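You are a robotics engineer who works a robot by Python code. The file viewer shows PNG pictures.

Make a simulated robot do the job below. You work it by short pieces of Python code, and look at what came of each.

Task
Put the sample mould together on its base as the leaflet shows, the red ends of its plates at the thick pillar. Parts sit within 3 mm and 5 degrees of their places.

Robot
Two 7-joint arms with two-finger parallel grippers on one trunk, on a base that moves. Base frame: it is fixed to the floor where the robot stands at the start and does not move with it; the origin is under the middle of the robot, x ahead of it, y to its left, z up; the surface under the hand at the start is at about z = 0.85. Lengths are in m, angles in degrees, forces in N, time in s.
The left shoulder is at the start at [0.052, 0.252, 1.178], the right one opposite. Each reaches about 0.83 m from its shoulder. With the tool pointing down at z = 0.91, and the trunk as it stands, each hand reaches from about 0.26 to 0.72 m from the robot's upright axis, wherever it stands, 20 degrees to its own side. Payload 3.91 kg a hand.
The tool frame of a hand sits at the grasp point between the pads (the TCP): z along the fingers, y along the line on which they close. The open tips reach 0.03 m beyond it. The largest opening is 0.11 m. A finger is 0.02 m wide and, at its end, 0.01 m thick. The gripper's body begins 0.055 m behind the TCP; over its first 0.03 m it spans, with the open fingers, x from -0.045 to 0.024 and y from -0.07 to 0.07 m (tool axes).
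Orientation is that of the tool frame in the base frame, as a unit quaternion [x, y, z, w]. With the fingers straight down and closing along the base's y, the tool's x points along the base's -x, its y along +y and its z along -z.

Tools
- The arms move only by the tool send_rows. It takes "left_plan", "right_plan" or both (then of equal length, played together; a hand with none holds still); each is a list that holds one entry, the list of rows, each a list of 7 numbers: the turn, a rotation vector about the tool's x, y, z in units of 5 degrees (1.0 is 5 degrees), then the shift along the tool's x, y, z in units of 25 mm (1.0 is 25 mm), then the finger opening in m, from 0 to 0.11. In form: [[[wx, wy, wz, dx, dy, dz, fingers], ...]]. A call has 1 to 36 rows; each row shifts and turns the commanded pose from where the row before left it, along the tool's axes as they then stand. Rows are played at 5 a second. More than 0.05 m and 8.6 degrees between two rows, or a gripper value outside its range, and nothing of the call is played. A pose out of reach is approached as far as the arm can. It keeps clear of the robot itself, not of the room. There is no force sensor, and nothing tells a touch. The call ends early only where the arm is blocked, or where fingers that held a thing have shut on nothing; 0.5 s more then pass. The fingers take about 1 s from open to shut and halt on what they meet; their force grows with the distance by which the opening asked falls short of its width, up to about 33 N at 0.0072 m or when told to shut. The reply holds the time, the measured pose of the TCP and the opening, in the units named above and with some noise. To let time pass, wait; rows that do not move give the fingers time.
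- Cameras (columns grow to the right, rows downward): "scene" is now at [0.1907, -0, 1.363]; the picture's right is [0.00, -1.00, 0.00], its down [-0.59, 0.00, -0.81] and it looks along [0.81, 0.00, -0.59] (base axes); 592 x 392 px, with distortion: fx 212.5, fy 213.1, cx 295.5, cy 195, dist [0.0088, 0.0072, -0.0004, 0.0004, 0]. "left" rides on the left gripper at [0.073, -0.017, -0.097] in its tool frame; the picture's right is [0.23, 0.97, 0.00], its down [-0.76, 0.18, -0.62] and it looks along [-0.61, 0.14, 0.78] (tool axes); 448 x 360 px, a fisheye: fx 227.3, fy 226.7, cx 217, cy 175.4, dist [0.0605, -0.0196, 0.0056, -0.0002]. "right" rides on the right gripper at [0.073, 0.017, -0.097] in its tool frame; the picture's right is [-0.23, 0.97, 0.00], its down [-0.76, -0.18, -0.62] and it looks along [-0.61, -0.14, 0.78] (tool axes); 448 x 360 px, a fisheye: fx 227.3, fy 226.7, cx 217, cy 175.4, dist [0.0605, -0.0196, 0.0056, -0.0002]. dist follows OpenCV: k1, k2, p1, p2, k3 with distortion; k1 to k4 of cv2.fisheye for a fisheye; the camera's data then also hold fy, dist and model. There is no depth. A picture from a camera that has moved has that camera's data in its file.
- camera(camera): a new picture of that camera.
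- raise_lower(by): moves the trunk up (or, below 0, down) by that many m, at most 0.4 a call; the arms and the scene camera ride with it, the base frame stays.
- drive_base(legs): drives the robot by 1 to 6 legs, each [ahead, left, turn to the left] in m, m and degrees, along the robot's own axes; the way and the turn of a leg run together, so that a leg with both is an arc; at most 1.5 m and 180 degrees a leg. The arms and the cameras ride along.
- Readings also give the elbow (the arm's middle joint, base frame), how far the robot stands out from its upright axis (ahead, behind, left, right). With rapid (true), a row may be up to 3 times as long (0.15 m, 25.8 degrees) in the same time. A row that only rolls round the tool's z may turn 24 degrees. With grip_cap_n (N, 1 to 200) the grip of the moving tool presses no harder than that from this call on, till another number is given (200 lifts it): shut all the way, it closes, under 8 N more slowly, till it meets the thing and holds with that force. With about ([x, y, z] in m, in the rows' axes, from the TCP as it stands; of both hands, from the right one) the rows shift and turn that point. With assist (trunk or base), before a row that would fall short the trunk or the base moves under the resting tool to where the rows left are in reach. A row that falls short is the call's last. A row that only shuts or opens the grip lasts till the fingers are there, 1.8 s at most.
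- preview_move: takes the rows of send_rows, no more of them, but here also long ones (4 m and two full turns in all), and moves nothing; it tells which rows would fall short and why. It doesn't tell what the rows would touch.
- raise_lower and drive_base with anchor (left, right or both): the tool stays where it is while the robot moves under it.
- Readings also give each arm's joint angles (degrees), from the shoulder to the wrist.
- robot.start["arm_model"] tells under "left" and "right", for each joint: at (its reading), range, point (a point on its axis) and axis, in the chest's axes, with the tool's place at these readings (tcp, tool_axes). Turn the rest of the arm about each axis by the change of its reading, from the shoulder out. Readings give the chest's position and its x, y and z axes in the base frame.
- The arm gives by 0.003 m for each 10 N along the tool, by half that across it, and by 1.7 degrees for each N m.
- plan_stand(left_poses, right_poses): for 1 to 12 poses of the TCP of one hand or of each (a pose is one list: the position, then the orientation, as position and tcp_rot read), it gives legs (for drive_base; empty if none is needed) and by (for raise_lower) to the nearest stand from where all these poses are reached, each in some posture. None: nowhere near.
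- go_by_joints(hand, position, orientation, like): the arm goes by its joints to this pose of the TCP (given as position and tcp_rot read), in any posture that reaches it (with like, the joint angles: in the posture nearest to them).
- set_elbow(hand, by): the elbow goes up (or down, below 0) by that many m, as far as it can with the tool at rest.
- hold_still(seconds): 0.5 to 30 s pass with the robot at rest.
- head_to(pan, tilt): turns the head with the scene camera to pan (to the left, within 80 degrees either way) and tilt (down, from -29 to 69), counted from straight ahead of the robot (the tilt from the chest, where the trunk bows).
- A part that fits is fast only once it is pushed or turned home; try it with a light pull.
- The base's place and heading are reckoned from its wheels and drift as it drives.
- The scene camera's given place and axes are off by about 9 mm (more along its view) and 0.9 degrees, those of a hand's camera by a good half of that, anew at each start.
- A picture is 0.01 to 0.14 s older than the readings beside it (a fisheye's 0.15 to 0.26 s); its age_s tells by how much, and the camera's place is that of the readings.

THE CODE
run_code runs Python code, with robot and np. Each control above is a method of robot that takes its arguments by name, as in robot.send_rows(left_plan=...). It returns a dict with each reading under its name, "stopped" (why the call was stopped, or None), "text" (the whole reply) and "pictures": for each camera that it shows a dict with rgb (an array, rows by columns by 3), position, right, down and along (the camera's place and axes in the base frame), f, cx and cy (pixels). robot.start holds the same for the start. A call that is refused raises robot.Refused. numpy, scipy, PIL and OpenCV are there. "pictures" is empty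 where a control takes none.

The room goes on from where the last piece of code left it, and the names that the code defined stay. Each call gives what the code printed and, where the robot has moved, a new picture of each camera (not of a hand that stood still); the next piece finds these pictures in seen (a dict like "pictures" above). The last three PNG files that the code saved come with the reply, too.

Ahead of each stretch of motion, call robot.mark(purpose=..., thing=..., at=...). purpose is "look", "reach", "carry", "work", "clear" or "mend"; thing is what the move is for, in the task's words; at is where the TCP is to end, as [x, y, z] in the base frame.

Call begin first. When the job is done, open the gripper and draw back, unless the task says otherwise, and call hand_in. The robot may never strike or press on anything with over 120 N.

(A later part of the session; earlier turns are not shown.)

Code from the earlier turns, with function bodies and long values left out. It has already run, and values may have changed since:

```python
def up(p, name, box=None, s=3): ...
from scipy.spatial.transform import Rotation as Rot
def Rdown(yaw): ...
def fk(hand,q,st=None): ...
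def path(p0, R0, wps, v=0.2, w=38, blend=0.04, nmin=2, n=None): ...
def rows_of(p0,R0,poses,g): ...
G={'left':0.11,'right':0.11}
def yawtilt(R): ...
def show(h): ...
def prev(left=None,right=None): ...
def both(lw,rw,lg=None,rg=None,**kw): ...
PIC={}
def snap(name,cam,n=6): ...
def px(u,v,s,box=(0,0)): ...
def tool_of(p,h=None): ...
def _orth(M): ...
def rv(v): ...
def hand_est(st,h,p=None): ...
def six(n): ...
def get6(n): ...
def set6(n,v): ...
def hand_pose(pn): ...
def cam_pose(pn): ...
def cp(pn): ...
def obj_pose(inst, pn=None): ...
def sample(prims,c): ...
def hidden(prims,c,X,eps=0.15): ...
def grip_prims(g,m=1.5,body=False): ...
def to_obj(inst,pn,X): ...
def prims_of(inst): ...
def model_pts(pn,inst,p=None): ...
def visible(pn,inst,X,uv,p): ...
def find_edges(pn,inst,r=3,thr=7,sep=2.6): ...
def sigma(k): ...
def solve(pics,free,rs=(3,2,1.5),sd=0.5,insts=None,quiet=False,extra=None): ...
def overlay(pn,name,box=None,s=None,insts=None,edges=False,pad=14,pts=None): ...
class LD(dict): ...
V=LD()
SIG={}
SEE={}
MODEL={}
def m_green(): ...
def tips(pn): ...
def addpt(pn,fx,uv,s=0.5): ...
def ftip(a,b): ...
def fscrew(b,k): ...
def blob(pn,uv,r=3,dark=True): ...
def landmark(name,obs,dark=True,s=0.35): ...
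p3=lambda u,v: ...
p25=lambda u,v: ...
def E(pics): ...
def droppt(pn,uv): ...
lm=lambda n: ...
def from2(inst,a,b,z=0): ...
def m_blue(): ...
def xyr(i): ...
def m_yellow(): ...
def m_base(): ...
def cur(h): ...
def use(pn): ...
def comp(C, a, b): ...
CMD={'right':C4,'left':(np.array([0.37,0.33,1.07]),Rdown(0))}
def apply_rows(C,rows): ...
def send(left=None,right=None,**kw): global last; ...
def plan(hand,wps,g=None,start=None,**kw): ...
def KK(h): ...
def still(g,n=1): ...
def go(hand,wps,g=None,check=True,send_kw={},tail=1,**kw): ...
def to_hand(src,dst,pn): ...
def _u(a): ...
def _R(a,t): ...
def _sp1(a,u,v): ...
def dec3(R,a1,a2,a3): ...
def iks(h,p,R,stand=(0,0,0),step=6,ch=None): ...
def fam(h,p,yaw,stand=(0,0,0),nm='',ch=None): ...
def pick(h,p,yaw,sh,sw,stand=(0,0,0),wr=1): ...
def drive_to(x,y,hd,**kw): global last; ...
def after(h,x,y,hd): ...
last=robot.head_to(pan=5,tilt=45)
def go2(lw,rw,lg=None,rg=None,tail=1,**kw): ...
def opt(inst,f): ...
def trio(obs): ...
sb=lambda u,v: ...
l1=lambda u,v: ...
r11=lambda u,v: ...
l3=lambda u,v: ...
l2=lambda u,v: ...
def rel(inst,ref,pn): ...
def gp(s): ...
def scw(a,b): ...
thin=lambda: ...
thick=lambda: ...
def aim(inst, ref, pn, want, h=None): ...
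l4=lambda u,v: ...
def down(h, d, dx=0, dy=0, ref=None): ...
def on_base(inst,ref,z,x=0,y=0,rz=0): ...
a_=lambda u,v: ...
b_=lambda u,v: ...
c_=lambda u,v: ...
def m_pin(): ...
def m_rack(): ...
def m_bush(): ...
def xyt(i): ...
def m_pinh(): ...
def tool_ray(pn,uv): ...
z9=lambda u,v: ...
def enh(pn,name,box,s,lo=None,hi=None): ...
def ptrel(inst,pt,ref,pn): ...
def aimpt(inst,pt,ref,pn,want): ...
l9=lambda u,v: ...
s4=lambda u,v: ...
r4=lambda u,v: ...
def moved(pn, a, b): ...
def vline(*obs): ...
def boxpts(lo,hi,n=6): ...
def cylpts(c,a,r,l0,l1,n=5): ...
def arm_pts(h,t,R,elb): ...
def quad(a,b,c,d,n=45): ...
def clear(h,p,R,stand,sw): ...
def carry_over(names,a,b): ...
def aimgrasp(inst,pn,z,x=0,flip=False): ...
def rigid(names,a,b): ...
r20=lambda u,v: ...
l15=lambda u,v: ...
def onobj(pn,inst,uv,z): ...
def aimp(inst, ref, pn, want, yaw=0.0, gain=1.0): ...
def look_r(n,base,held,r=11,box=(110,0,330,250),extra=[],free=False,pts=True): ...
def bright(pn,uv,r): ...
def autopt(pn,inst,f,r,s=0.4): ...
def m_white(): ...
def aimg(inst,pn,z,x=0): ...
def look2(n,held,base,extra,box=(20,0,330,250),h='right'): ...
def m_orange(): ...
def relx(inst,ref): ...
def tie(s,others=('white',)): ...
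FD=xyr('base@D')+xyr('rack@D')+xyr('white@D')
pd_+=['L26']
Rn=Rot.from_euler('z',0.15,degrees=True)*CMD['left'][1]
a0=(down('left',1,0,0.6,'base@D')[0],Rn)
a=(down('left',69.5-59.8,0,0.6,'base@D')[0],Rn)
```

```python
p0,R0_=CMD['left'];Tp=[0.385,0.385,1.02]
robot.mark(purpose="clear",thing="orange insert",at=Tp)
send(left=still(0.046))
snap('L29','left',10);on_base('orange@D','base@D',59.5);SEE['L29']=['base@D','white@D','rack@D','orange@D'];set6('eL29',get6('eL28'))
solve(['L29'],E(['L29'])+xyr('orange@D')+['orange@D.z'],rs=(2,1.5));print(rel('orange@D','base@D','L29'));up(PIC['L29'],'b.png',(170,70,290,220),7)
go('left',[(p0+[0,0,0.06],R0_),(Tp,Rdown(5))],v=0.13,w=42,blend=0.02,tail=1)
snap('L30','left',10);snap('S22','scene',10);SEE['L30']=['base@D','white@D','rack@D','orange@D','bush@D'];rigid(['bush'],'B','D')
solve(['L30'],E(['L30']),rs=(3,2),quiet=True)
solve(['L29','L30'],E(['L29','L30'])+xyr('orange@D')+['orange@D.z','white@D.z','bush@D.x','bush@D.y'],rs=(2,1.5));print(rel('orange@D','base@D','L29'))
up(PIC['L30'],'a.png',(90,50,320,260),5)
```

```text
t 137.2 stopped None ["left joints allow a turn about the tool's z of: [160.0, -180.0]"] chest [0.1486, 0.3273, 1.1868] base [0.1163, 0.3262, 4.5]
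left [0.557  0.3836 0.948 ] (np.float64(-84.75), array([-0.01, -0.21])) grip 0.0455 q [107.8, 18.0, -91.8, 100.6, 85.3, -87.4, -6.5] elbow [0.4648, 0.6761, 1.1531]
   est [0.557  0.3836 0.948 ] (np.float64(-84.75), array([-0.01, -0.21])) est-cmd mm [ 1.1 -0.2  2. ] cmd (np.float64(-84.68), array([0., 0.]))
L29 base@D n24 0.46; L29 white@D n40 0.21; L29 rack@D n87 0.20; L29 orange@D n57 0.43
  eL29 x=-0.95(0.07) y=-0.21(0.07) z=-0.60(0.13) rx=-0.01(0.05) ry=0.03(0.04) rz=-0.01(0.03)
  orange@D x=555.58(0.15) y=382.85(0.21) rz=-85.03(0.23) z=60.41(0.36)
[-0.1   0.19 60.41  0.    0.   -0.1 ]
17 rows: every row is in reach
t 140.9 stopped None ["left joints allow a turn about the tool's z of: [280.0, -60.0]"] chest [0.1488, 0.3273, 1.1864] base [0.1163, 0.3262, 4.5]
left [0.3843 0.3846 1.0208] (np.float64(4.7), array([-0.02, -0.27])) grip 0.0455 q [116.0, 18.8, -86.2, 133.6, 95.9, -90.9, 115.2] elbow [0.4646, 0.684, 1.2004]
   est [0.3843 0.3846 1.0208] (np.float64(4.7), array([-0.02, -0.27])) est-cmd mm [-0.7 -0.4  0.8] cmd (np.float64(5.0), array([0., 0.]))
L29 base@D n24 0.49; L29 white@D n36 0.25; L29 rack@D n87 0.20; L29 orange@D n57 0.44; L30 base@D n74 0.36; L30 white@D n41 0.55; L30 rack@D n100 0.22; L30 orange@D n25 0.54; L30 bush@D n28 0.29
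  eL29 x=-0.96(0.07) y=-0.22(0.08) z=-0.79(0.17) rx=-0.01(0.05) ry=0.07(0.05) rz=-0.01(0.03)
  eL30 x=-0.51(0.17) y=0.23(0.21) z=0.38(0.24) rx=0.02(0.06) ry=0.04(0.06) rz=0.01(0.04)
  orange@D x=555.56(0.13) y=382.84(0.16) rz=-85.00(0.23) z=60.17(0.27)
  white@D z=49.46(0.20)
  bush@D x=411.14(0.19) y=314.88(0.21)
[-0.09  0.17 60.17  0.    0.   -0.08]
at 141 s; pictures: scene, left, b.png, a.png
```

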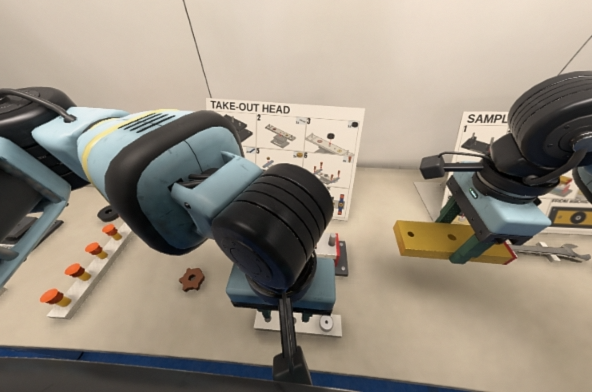

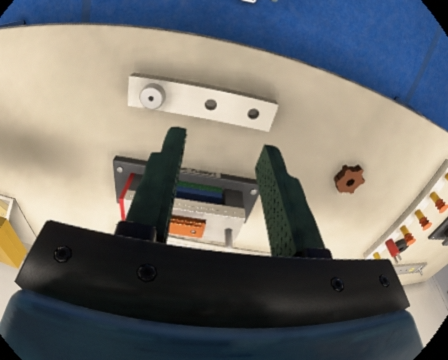

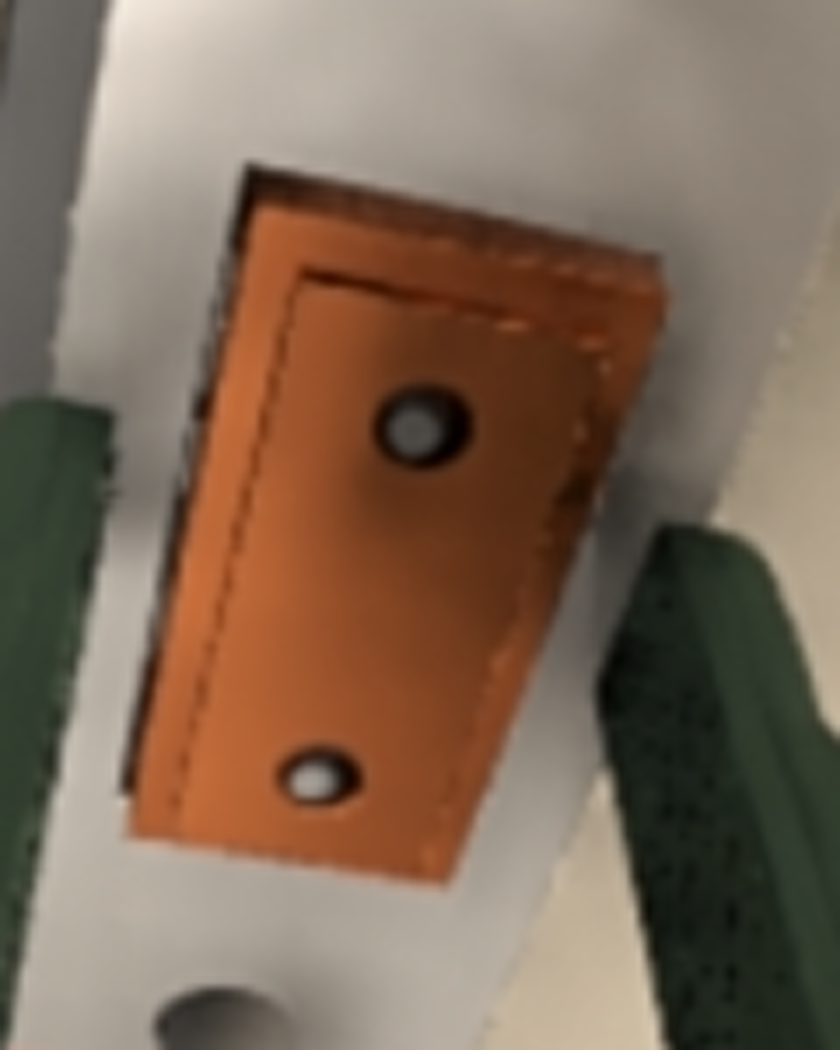

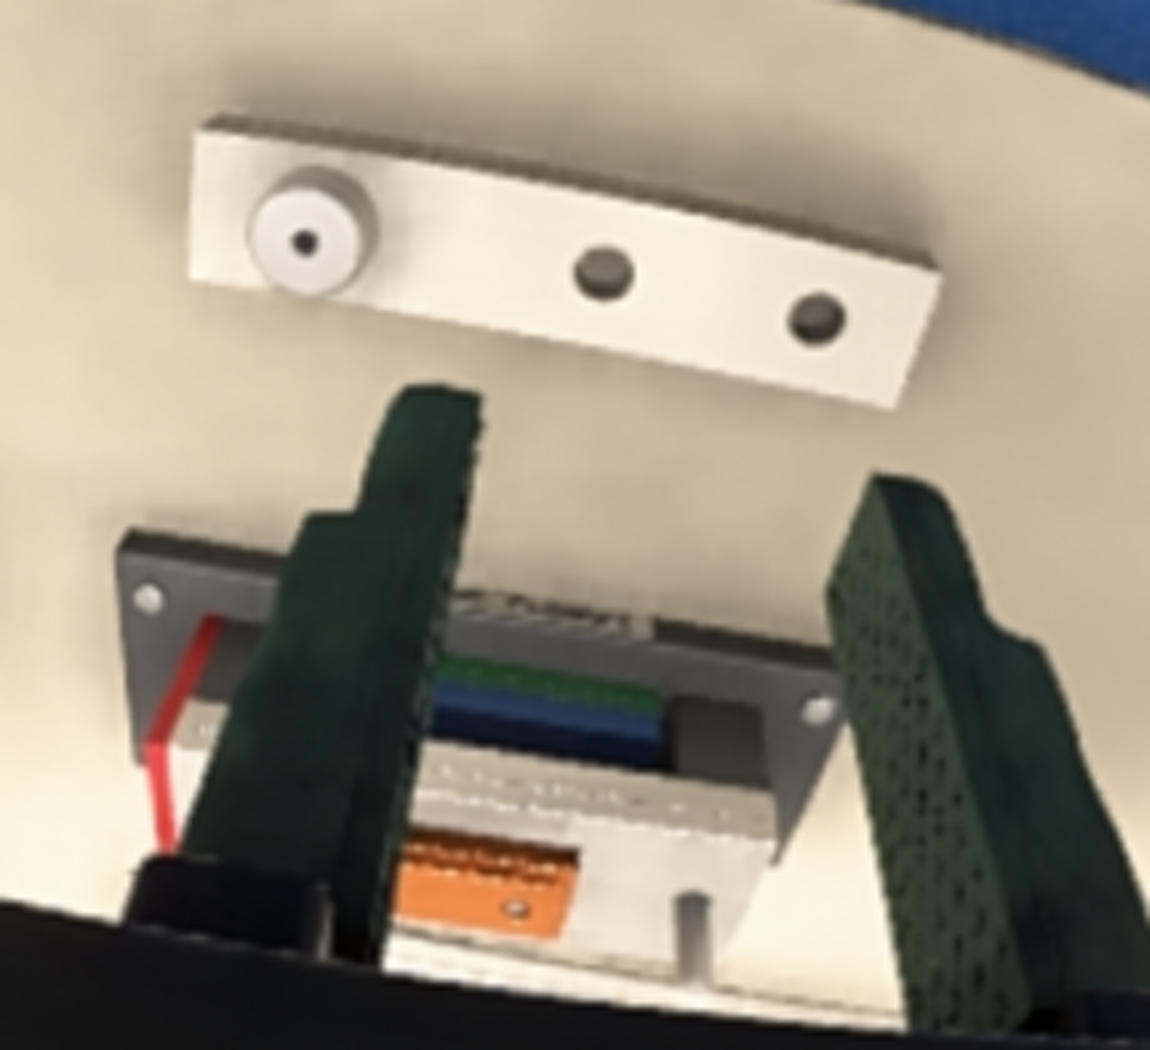

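```python
set6('yellow#0',[0.03,0,-37.3,0,-0.15,0.12])
a=aimp('yellow#0','base@D','R39',[0,0,104.5]);print(rel('yellow#0','base@D','R39'))
robot.mark(purpose="carry",thing="yellow plate",at=list(map(float,a[0])))
go('right',[(a[0]+[0,0,0.035],a[1]),a],v=0.12,blend=0.02,tail=2)
look2('R40','yellow#0','base@D',['rack@D','white@D'])
autopt('R40','base@D',scw(-1,-1),8)
snap('L31','left',10);PIC['L31']['link']='R40';set6('eL31',get6('eL30'));SEE['L31']=['base@D','white@D','rack@D','yellow#0'];overlay('L31','b.png',(90,140,320,270),5);up(PIC['R40'],'c.png',(165,30,215,80),16)
```

```text
[249.67 -45.86 163.18   0.24  -0.19  -0.62]
17 rows: every row is in reach
t 144.4 stopped None ["right joints allow a turn about the tool's z of: [180.0, -160.0]"] chest [0.1487, 0.3274, 1.1867] base [0.1163, 0.3262, 4.5]
right [0.5575 0.3834 0.9911] (np.float64(-85.15), array([ 0.22, -0.13])) grip 0.058 q [108.3, 9.4, -85.0, 94.1, -93.9, 94.7, -6.0] elbow [0.5228, 0.0754, 1.1577]
   est [0.5575 0.3834 0.9911] (np.float64(-85.15), array([ 0.22, -0.13])) est-cmd mm [ 2.2 -0.  -0.8] cmd (np.float64(-84.98), array([0., 0.]))
R40 rack@D n92 0.15; R40 yellow#0 n58 0.27; R40 base@D n18 0.18
  eR40 x=-0.91(0.19) y=-0.35(0.24) z=-0.24(0.22) rx=-0.02(0.06) ry=0.03(0.06) rz=0.01(0.05)
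  yellow#0 x=0.02(0.09) y=-0.03(0.07) z=-37.39(0.15) rx=0.00(0.10) ry=-0.25(0.18) rz=0.09(0.07)
hand-cmd [ 1.1 -0.6 -1.1] rel [  0.11   1.   103.12   0.16  -0.38  -0.14]
a.png R40 box (20, 0, 330, 250) scale 3
pt R40 [-98.  -32.   14.8] [158.3  15.2] [0.1  0.11]
b.png L31 box (90, 140, 320, 270) scale 5
at 144 s; pictures: scene, right, a.png, b.png, c.png
```

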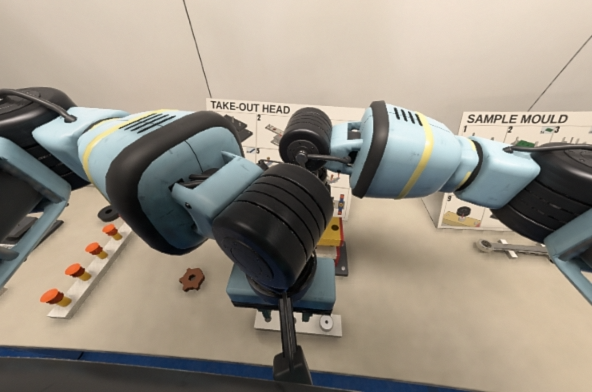

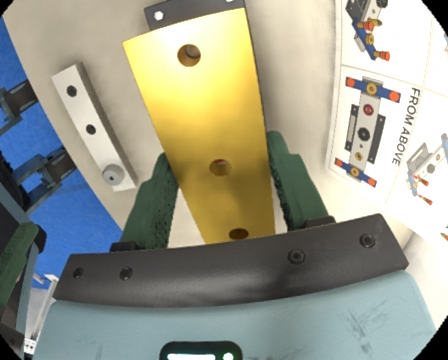

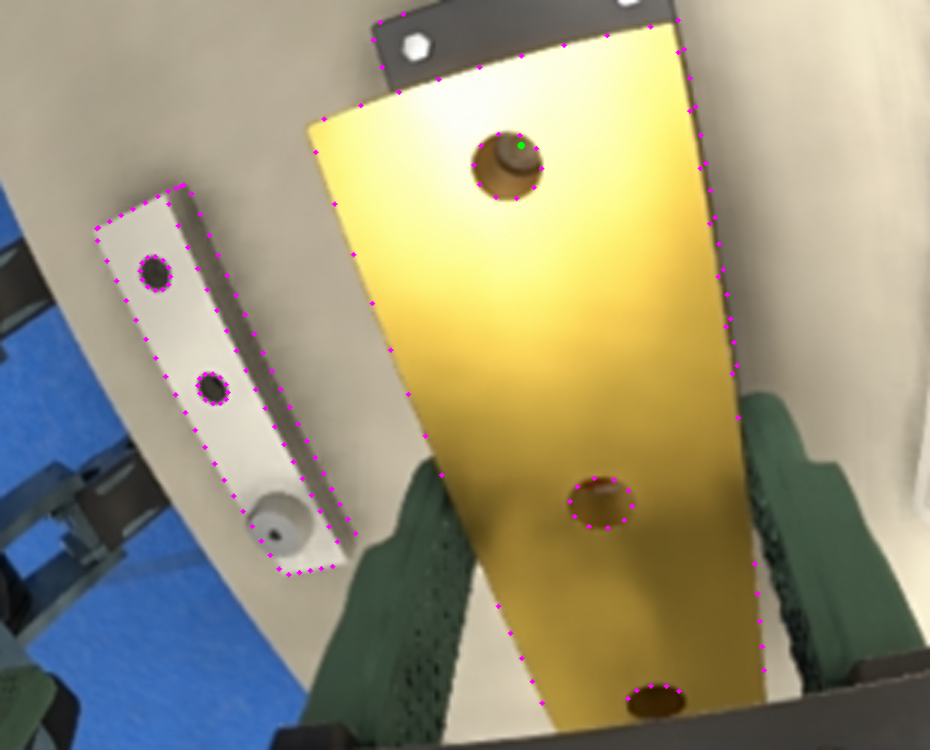

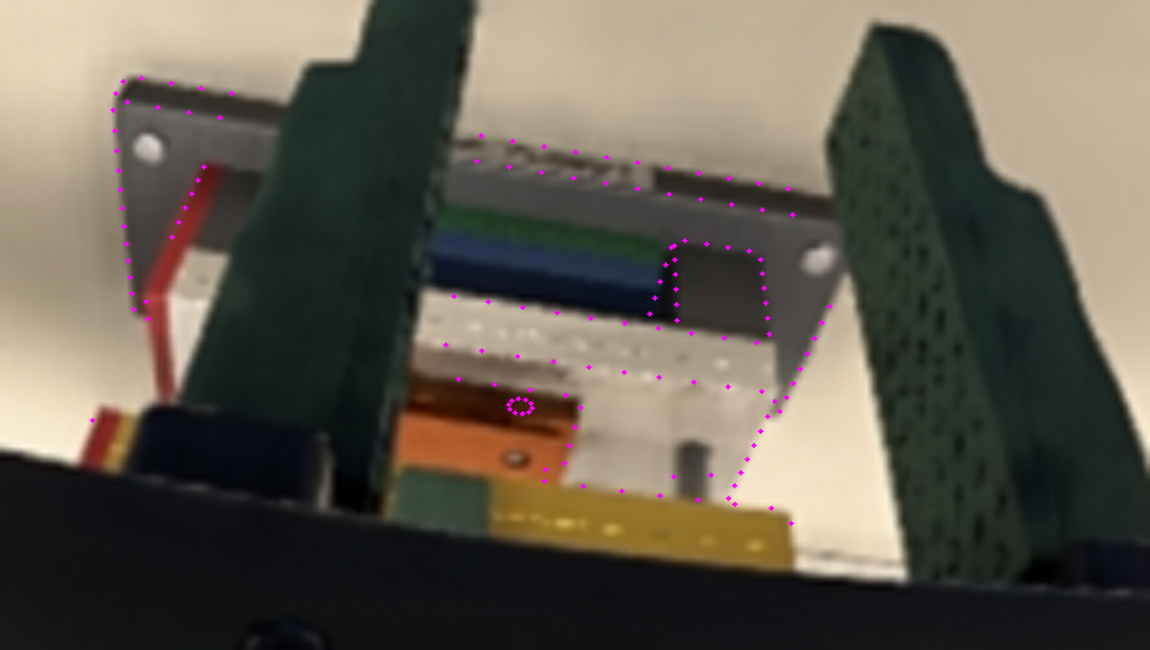

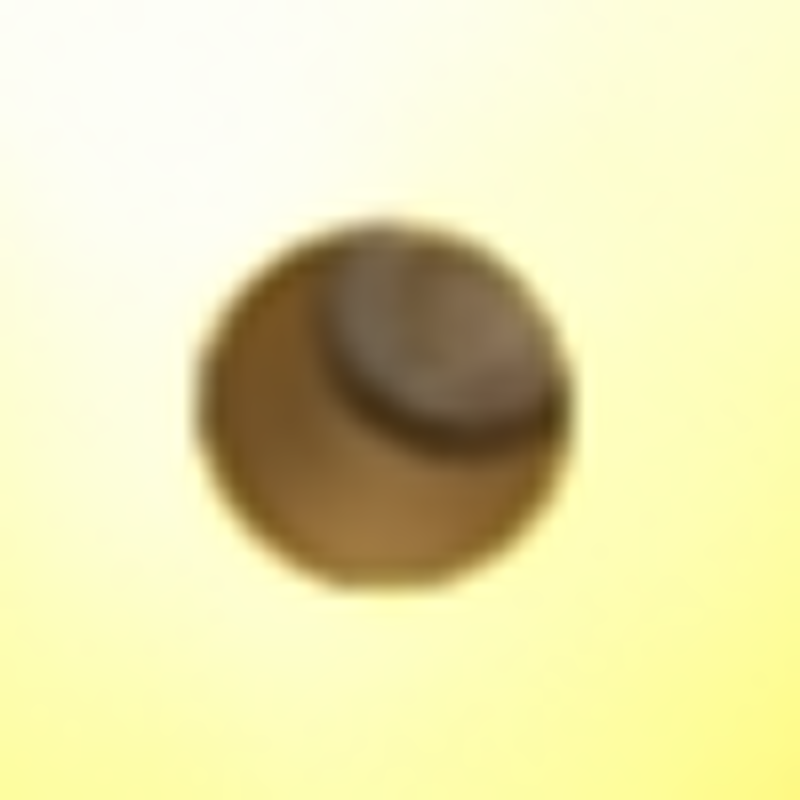

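```python
Rn=Rot.from_euler('z',0.1,degrees=True)*CMD['right'][1]
a0=(down('right',2,0,-0.8,'base@D')[0],Rn);a=(down('right',103.1-89,0,-0.8,'base@D')[0],Rn)
robot.mark(purpose="carry",thing="yellow plate",at=list(map(float,a[0])))
go('right',[a0,a],v=0.015,tail=1)
look2('R41','yellow#0','base@D',['rack@D','white@D'])
```

```text
9 rows: every row is in reach
t 146.3 stopped None ["right joints allow a turn about the tool's z of: [180.0, -160.0]"] chest [0.149, 0.3273, 1.1867] base [0.1163, 0.3262, 4.5]
right [0.5556 0.3833 0.9776] (np.float64(-84.93), array([ 0.36, -0.26])) grip 0.058 q [107.1, 9.4, -86.1, 94.4, -95.2, 93.7, -5.9] elbow [0.5167, 0.0784, 1.1528]
   est [0.5556 0.3833 0.9776] (np.float64(-84.93), array([ 0.36, -0.26])) est-cmd mm [ 1.1 -0.  -0.2] cmd (np.float64(-84.88), array([0., 0.]))
R41 rack@D n90 0.13; R41 yellow#0 n58 0.29; R41 base@D n17 0.23
  eR41 x=-0.49(0.18) y=-0.01(0.24) z=-0.04(0.21) rx=-0.01(0.06) ry=0.01(0.06) rz=0.01(0.05)
  yellow#0 x=0.02(0.10) y=-0.01(0.07) z=-37.29(0.16) rx=0.00(0.10) ry=-0.14(0.19) rz=0.11(0.07)
hand-cmd [ 0.6 -0.2 -0.5] rel [-0.25 -0.11 89.8   0.33 -0.38  0.07]
a.png R41 box (20, 0, 330, 250) scale 3
at 146 s; pictures: scene, right, a.png
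```

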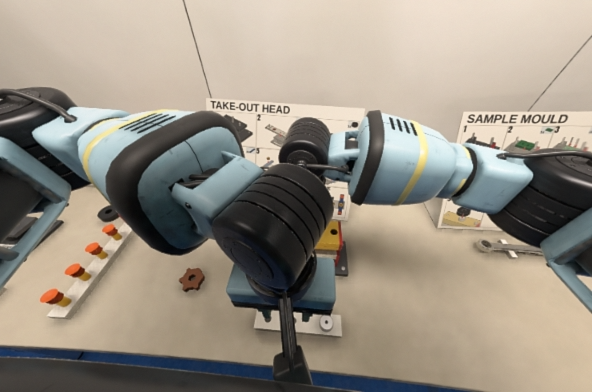

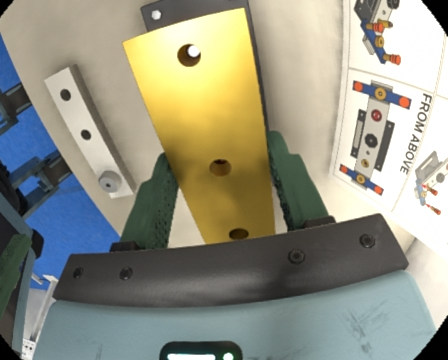

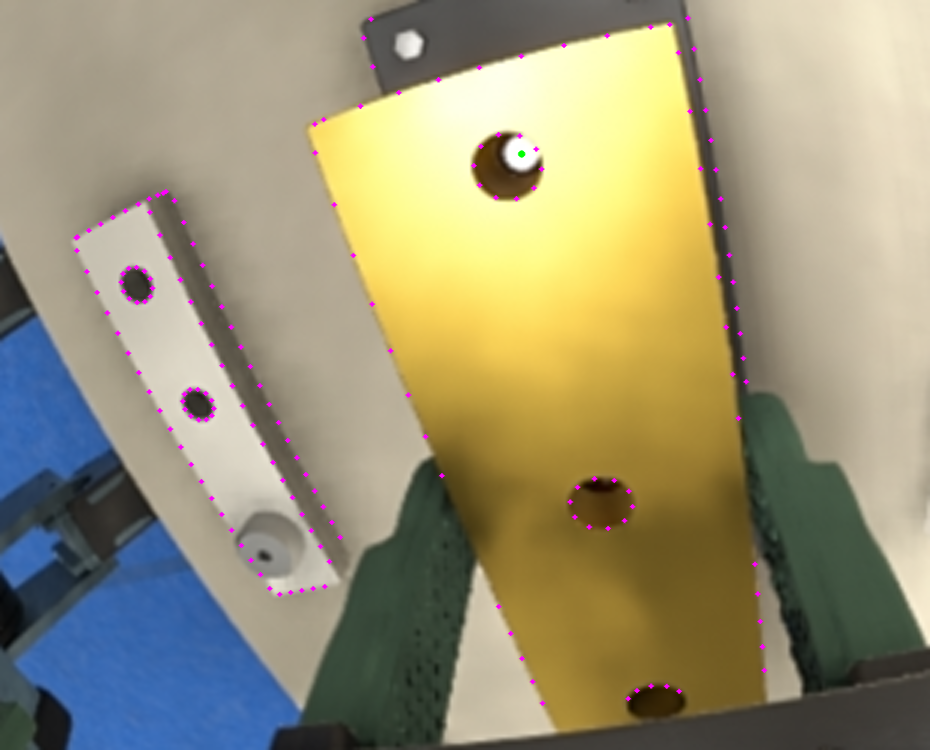

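```python
a=down('right',89.8-66.6,0,0,'base@D')
robot.mark(purpose="carry",thing="yellow plate",at=list(map(float,a[0])))
go('right',[a],v=0.022,tail=2)
look2('R42','yellow#0','base@D',['rack@D','white@D'])
snap('L32','left',10);up(PIC['L32'],'b.png',(90,140,320,270),5)
```

```text
10 rows: every row is in reach
t 148.4 stopped None ["right joints allow a turn about the tool's z of: [180.0, -160.0]"] chest [0.1488, 0.3274, 1.1868] base [0.1163, 0.3262, 4.5]
right [0.5563 0.3832 0.9564] (np.float64(-85.03), array([0.14, 0.05])) grip 0.058 q [105.2, 9.6, -87.4, 94.1, -97.0, 91.8, -6.3] elbow [0.5186, 0.0702, 1.1416]
   est [0.5563 0.3832 0.9564] (np.float64(-85.03), array([0.14, 0.05])) est-cmd mm [ 1.9 -0.2  1.8] cmd (np.float64(-84.88), array([0., 0.]))
R42 rack@D n91 0.21; R42 yellow#0 n45 0.29; R42 base@D n15 0.25
  eR42 x=-0.70(0.16) y=-0.00(0.23) z=-0.88(0.20) rx=-0.02(0.06) ry=-0.00(0.06) rz=0.00(0.05)
  yellow#0 x=0.07(0.12) y=0.03(0.08) z=-37.27(0.20) rx=-0.00(0.10) ry=-0.36(0.29) rz=0.10(0.09)
hand-cmd [ 0.7 -0.4  0.8] rel [-0.13 -0.06 67.84  0.15 -0.35  0.01]
a.png R42 box (20, 0, 330, 250) scale 3
at 148 s; pictures: scene, right, a.png, b.png
```

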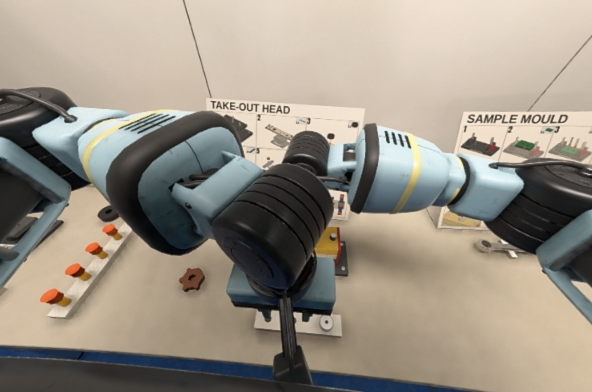

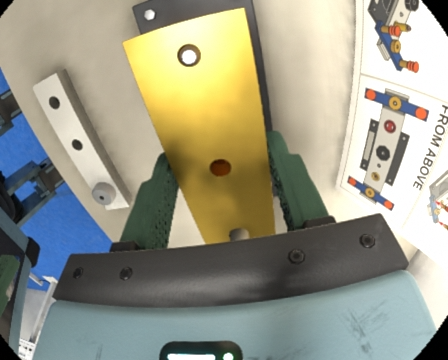

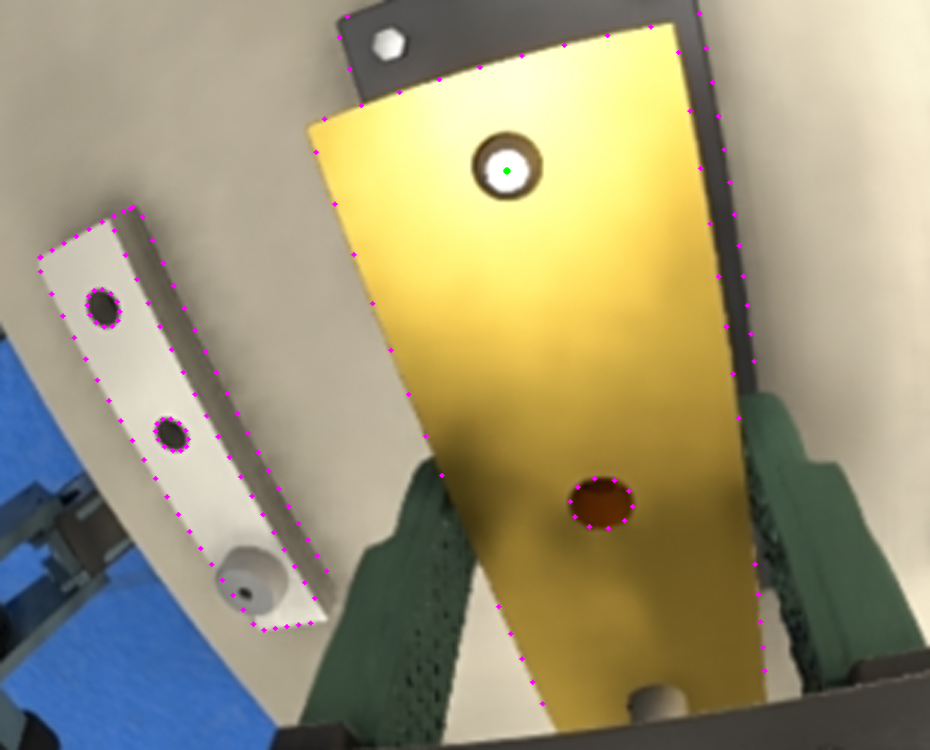

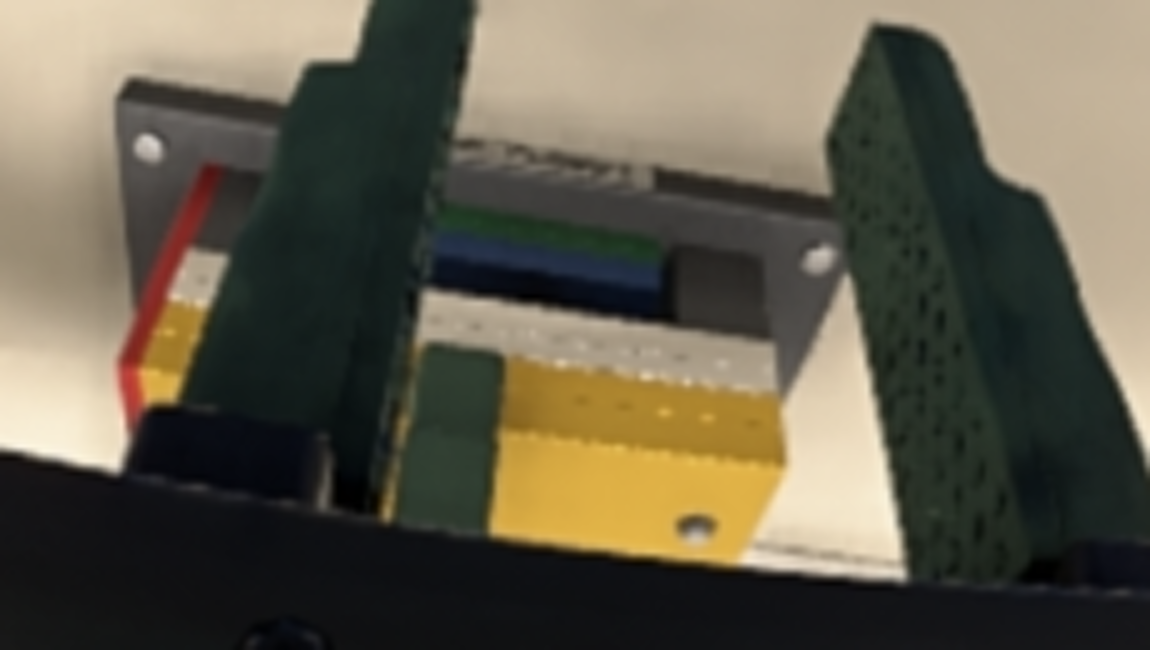

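```python
import inspect
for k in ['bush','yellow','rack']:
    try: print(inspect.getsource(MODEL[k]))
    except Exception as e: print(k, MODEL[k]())
snap('S23','scene',6);snap('L33','left',6);snap('R43','right',6)
up(PIC['S23'],'a.png',None,2);up(PIC['L33'],'b.png',None,2);up(PIC['R43'],'c.png',None,2)
print(last['text'])
```

```text
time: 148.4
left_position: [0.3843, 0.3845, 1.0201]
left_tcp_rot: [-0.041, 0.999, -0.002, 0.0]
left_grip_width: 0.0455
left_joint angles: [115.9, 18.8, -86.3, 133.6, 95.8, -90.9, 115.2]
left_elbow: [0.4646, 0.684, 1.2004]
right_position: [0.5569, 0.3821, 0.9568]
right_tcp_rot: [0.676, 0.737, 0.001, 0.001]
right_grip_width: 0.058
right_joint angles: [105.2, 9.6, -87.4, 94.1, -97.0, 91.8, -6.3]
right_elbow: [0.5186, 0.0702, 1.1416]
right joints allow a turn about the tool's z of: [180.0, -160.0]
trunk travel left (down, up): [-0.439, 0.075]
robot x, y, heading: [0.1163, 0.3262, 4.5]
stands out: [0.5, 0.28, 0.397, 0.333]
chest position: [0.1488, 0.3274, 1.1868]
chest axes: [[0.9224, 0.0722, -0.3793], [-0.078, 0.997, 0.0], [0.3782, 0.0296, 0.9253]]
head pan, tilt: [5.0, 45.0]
at 148 s; pictures: a.png, b.png, c.png
```

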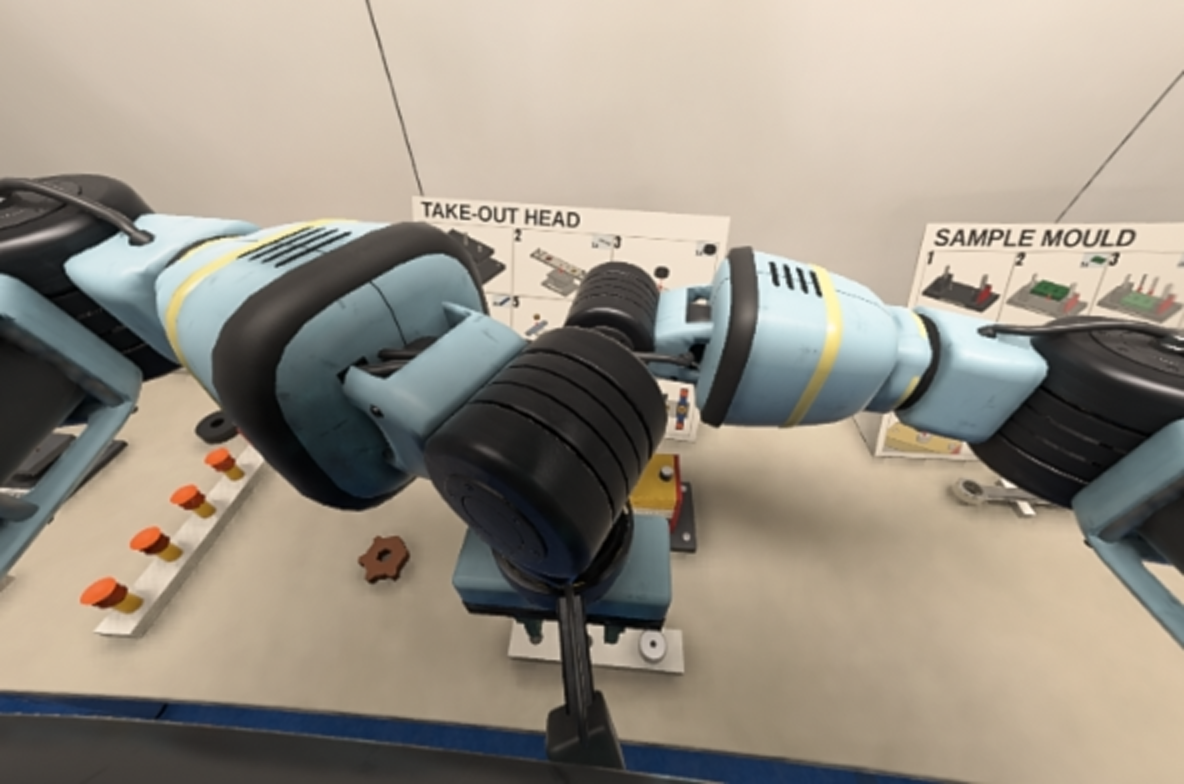

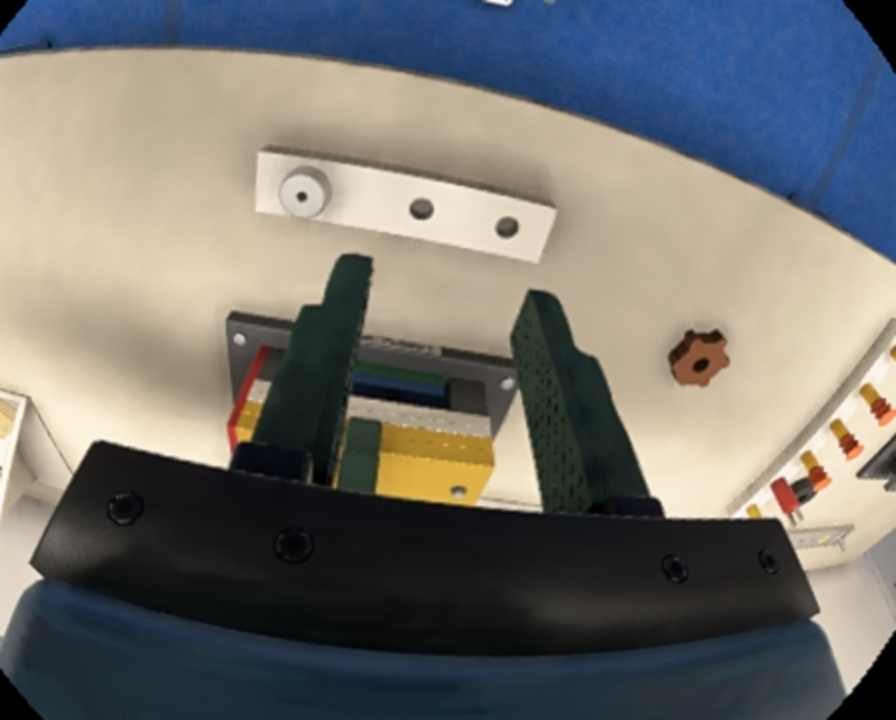

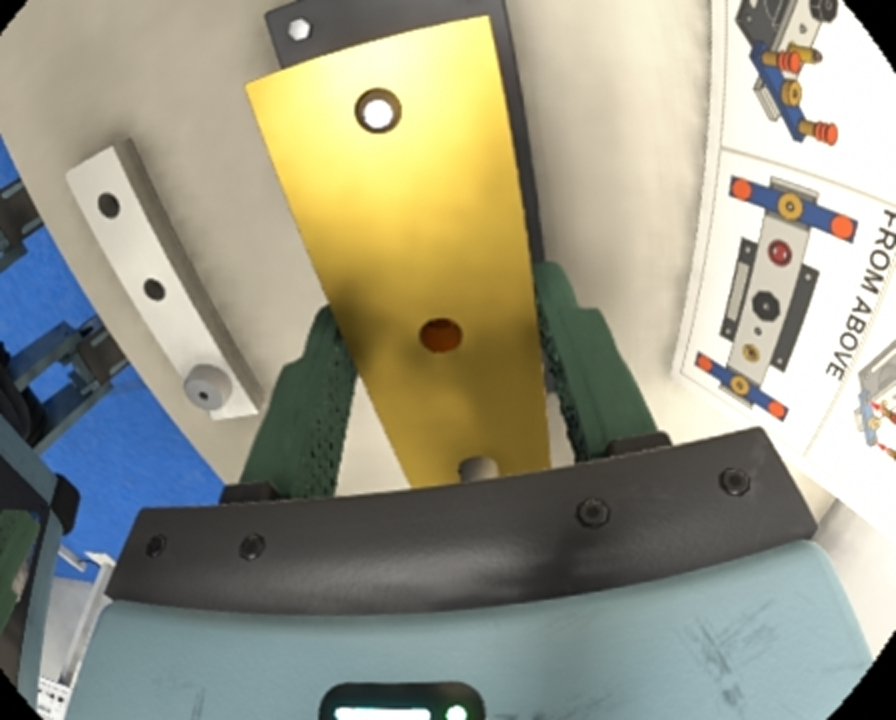

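```python
on_base('yellow@D','base@D',67.8)
p,R=CMD['right']
tgt=np.array([0.53,0.10,1.05])
robot.mark(purpose='clear',thing='yellow plate',at=list(map(float,tgt)))
G['right']=0.078
rows=still(0.078)+plan('right',[(p+[0,0,0.085],R),(tgt,R)],v=0.17,blend=0.035)
if prev(right=rows)=='every row is in reach':
    send(right=rows)
```

```text
15 rows: every row is in reach
t 152.0 stopped None ["right joints allow a turn about the tool's z of: [190.0, -140.0]"] chest [0.1485, 0.3258, 1.1887] base [0.1163, 0.3262, 4.5]
right [0.529  0.098  1.0503] (np.float64(-85.0), array([0.01, 0.05])) grip 0.0779 q [109.0, 58.8, -74.7, 125.2, -84.0, 101.2, -23.8] elbow [0.4018, -0.1804, 1.1757]
   est [0.529  0.098  1.0503] (np.float64(-85.0), array([0.01, 0.05])) est-cmd mm [-1.  -2.   0.3] cmd (np.float64(-84.88), array([0., 0.]))
at 152 s; pictures: scene, right
```

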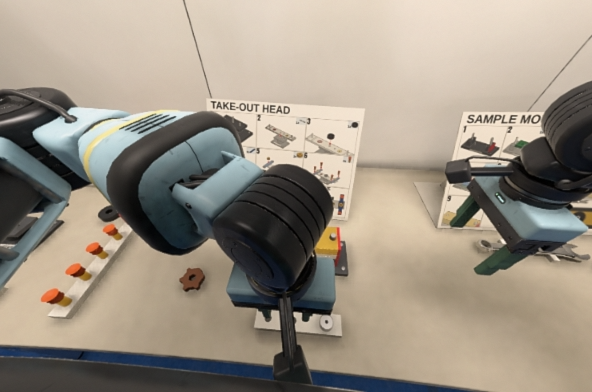

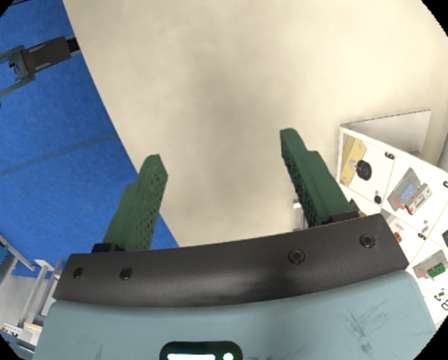

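```python
snap('L34','left',10);SEE['L34']=['rack@D','bush@D','base@D']
solve(['L34'],E(['L34'])+['bush@D.x','bush@D.y'],rs=(3,2,1.5))
print(get6('bush@D'),'hand-cmd',((hand_pose('L34')[0]-CMD['left'][0])*1000).round(1))
overlay('L34','a.png',(80,50,320,260))
a=aimg('bush@D','L34',32)
print(a[0])
prev(left=plan('left',[(a[0]+[0,0,0.03],a[1]),a]))
q=lambda y:list(map(float,Rdown(y).as_quat()))
for yaw in (5,50,95,-40,-85):
    r=robot.plan_stand(left_poses=[[0.60,0.96,0.884]+q(yaw),[0.60,0.96,1.0]+q(yaw),[0.555,0.383,0.975]+q(5),[0.555,0.383,1.03]+q(5)])
    print(yaw,r['text'])
```

```text
L34 rack@D n100 0.23; L34 bush@D n28 0.30; L34 base@D n80 0.44
  eL34 x=-0.50(0.18) y=0.38(0.21) z=-0.19(0.25) rx=-0.00(0.06) ry=0.05(0.06) rz=0.01(0.04)
  bush@D x=411.11(0.19) y=314.89(0.21)
[411.1112 314.8926  15.7975   0.       0.       0.6826] hand-cmd [-1.5 -0.8  1.1]
a.png L34 box (80, 50, 320, 260) scale 4
[0.4126 0.3157 0.897 ]
7 rows: every row is in reach
5 legs: [[0.075, 0.075, 0.0]]
by: 0.0
50 legs: [[0.075, 0.075, 0.0]]
by: 0.0
95 legs: [[0.075, 0.075, 0.0]]
by: 0.0
-40 legs: [[0.075, 0.075, 0.0]]
by: 0.0
-85 legs: [[0.075, 0.075, 0.0]]
by: 0.0
at 152 s; pictures: scene, a.png
```

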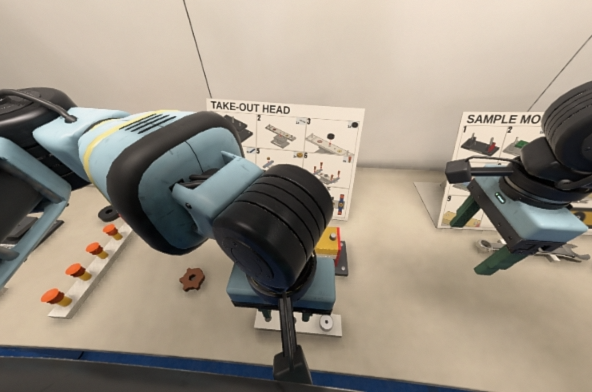

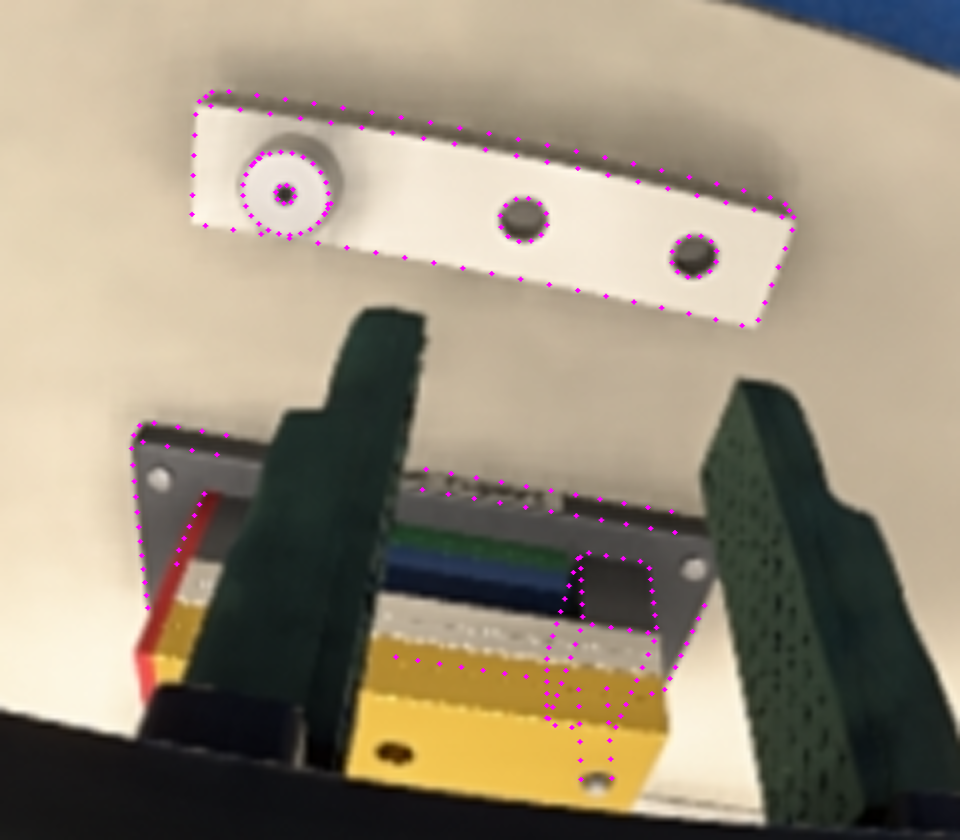

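```python
robot.mark(purpose='reach',thing='sprue bush',at=[0.411,0.315,0.898])
go('left',[(np.array([0.4115,0.3165,0.965]),a[1]),(np.array([0.4115,0.3150,0.918]),a[1])],v=0.14,blend=0.03,tail=1)
snap('L35','left',10);SEE['L35']=['rack@D','bush@D']
solve(['L35'],E(['L35'])+['bush@D.x','bush@D.y'],rs=(4,3,2,1.5))
print(get6('bush@D'),'hand',hand_pose('L35')[0],'hand-cmd',((hand_pose('L35')[0]-CMD['left'][0])*1000).round(1))
overlay('L35','a.png',(100,60,360,270))
```

```text
9 rows: every row is in reach
t 153.9 stopped None ["left joints allow a turn about the tool's z of: [280.0, -60.0]"] chest [0.1484, 0.3257, 1.1889] base [0.1163, 0.3262, 4.5]
left [0.4112 0.3132 0.9198] (np.float64(4.71), array([-0.03, -0.18])) grip 0.0455 q [106.5, 6.6, -98.5, 118.1, 80.7, -84.5, 112.6] elbow [0.4791, 0.613, 1.1431]
   est [0.4112 0.3132 0.9198] (np.float64(4.71), array([-0.03, -0.18])) est-cmd mm [-0.3 -1.8  1.8] cmd (np.float64(5.0), array([0., 0.]))
L35 rack@D n84 0.16; L35 bush@D n16 0.25
  eL35 x=-0.45(0.13) y=1.18(0.19) z=1.36(0.25) rx=0.05(0.06) ry=0.00(0.07) rz=0.00(0.05)
  bush@D x=411.27(0.16) y=314.84(0.22)
[411.2736 314.8392  15.7975   0.       0.       0.6826] hand [0.4105 0.3143 0.9213] hand-cmd [-1.  -0.7  3.3]
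a.png L35 box (100, 60, 360, 270) scale 4
at 154 s; pictures: scene, left, a.png
```

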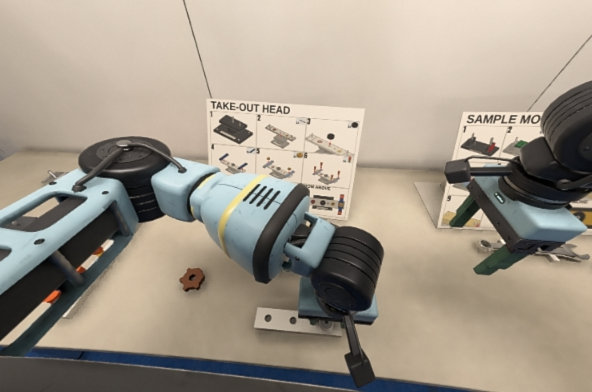

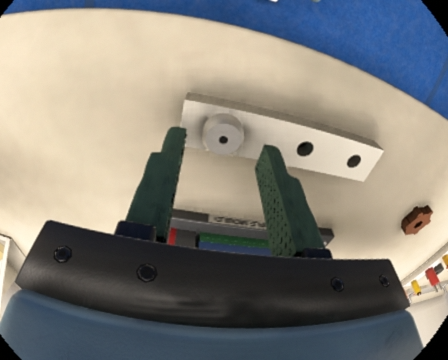

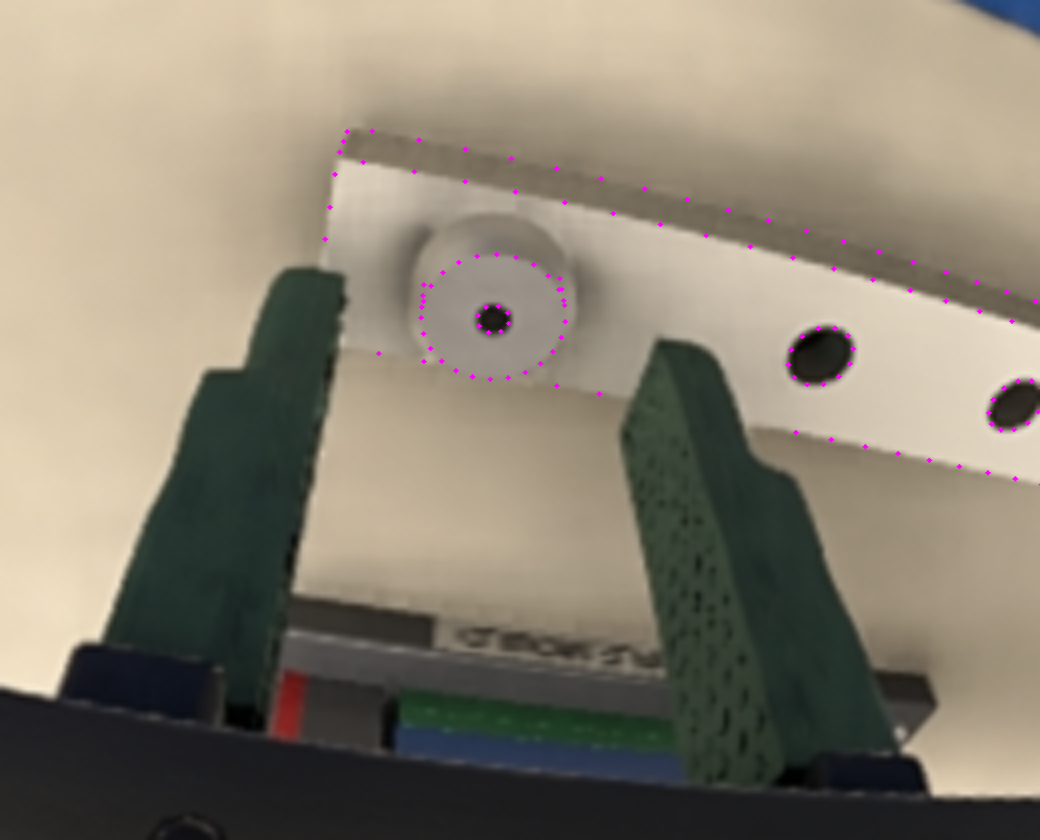

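```python
im=PIC['L35']['rgb'][100:170,185:265].astype(float)
lo,hi=np.percentile(im,[3,99.5]);im=np.clip((im-lo)/(hi-lo),0,1)*255
up(im.astype(np.uint8),'a.png',None,12)
overlay('L35','b.png',(185,100,265,170),s=12)
print({k:round(V[k],2) for k in V if k.startswith('u.')})
for n in PIC:
    if 'bush' in ' '.join(SEE.get(n,[])): print(n,SEE[n])
up(PIC['R43'],'c.png',(75,165,135,220),14)
```

```text
b.png L35 box (185, 100, 265, 170) scale 12
{'u.r': 11.93, 'u.H': 11.99, 'u.ri': 2.65}
R11 ['base@A', 'green#0', 'rack@A', 'pin@A1', 'pin@A2', 'bush@A']
R12 ['base@A', 'green#0', 'rack@A', 'pin@A1', 'pin@A2', 'bush@A']
R13 ['base@A', 'green#1', 'rack@A', 'pin@A1', 'pin@A2', 'bush@A']
R14 ['base@A', 'green#1', 'rack@A', 'pin@A1', 'pin@A2', 'bush@A']
L6 ['base@A', 'green@A', 'rack@A', 'pin@A1', 'pin@A2', 'bush@A']
L7 ['base@A', 'green@A', 'rack@A', 'pin@A1', 'pin@A2', 'bush@A']
L8 ['base@A', 'green@A', 'rack@A', 'pin@A2', 'bush@A']
L11 ['base@A', 'green@A', 'rack@A', 'pin@A2', 'bush@A']
L12 ['base@A', 'rack@A', 'bush@A']
R20 ['base@B', 'rack@B', 'bush@B']
R21 ['base@B', 'rack@B', 'bush@B']
R22 ['base@B', 'rack@B', 'bush@B']
R23 ['base@B', 'rack@B', 'bush@B']
R24 ['base@B', 'rack@B', 'bush@B']
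R25 ['base@B', 'rack@B', 'bush@B']
R29 ['rack@B', 'bush@B', 'white#0', 'base@B']
L30 ['base@D', 'white@D', 'rack@D', 'orange@D', 'bush@D']
L34 ['rack@D', 'bush@D', 'base@D']
L35 ['rack@D', 'bush@D']
at 154 s; pictures: a.png, b.png, c.png
```

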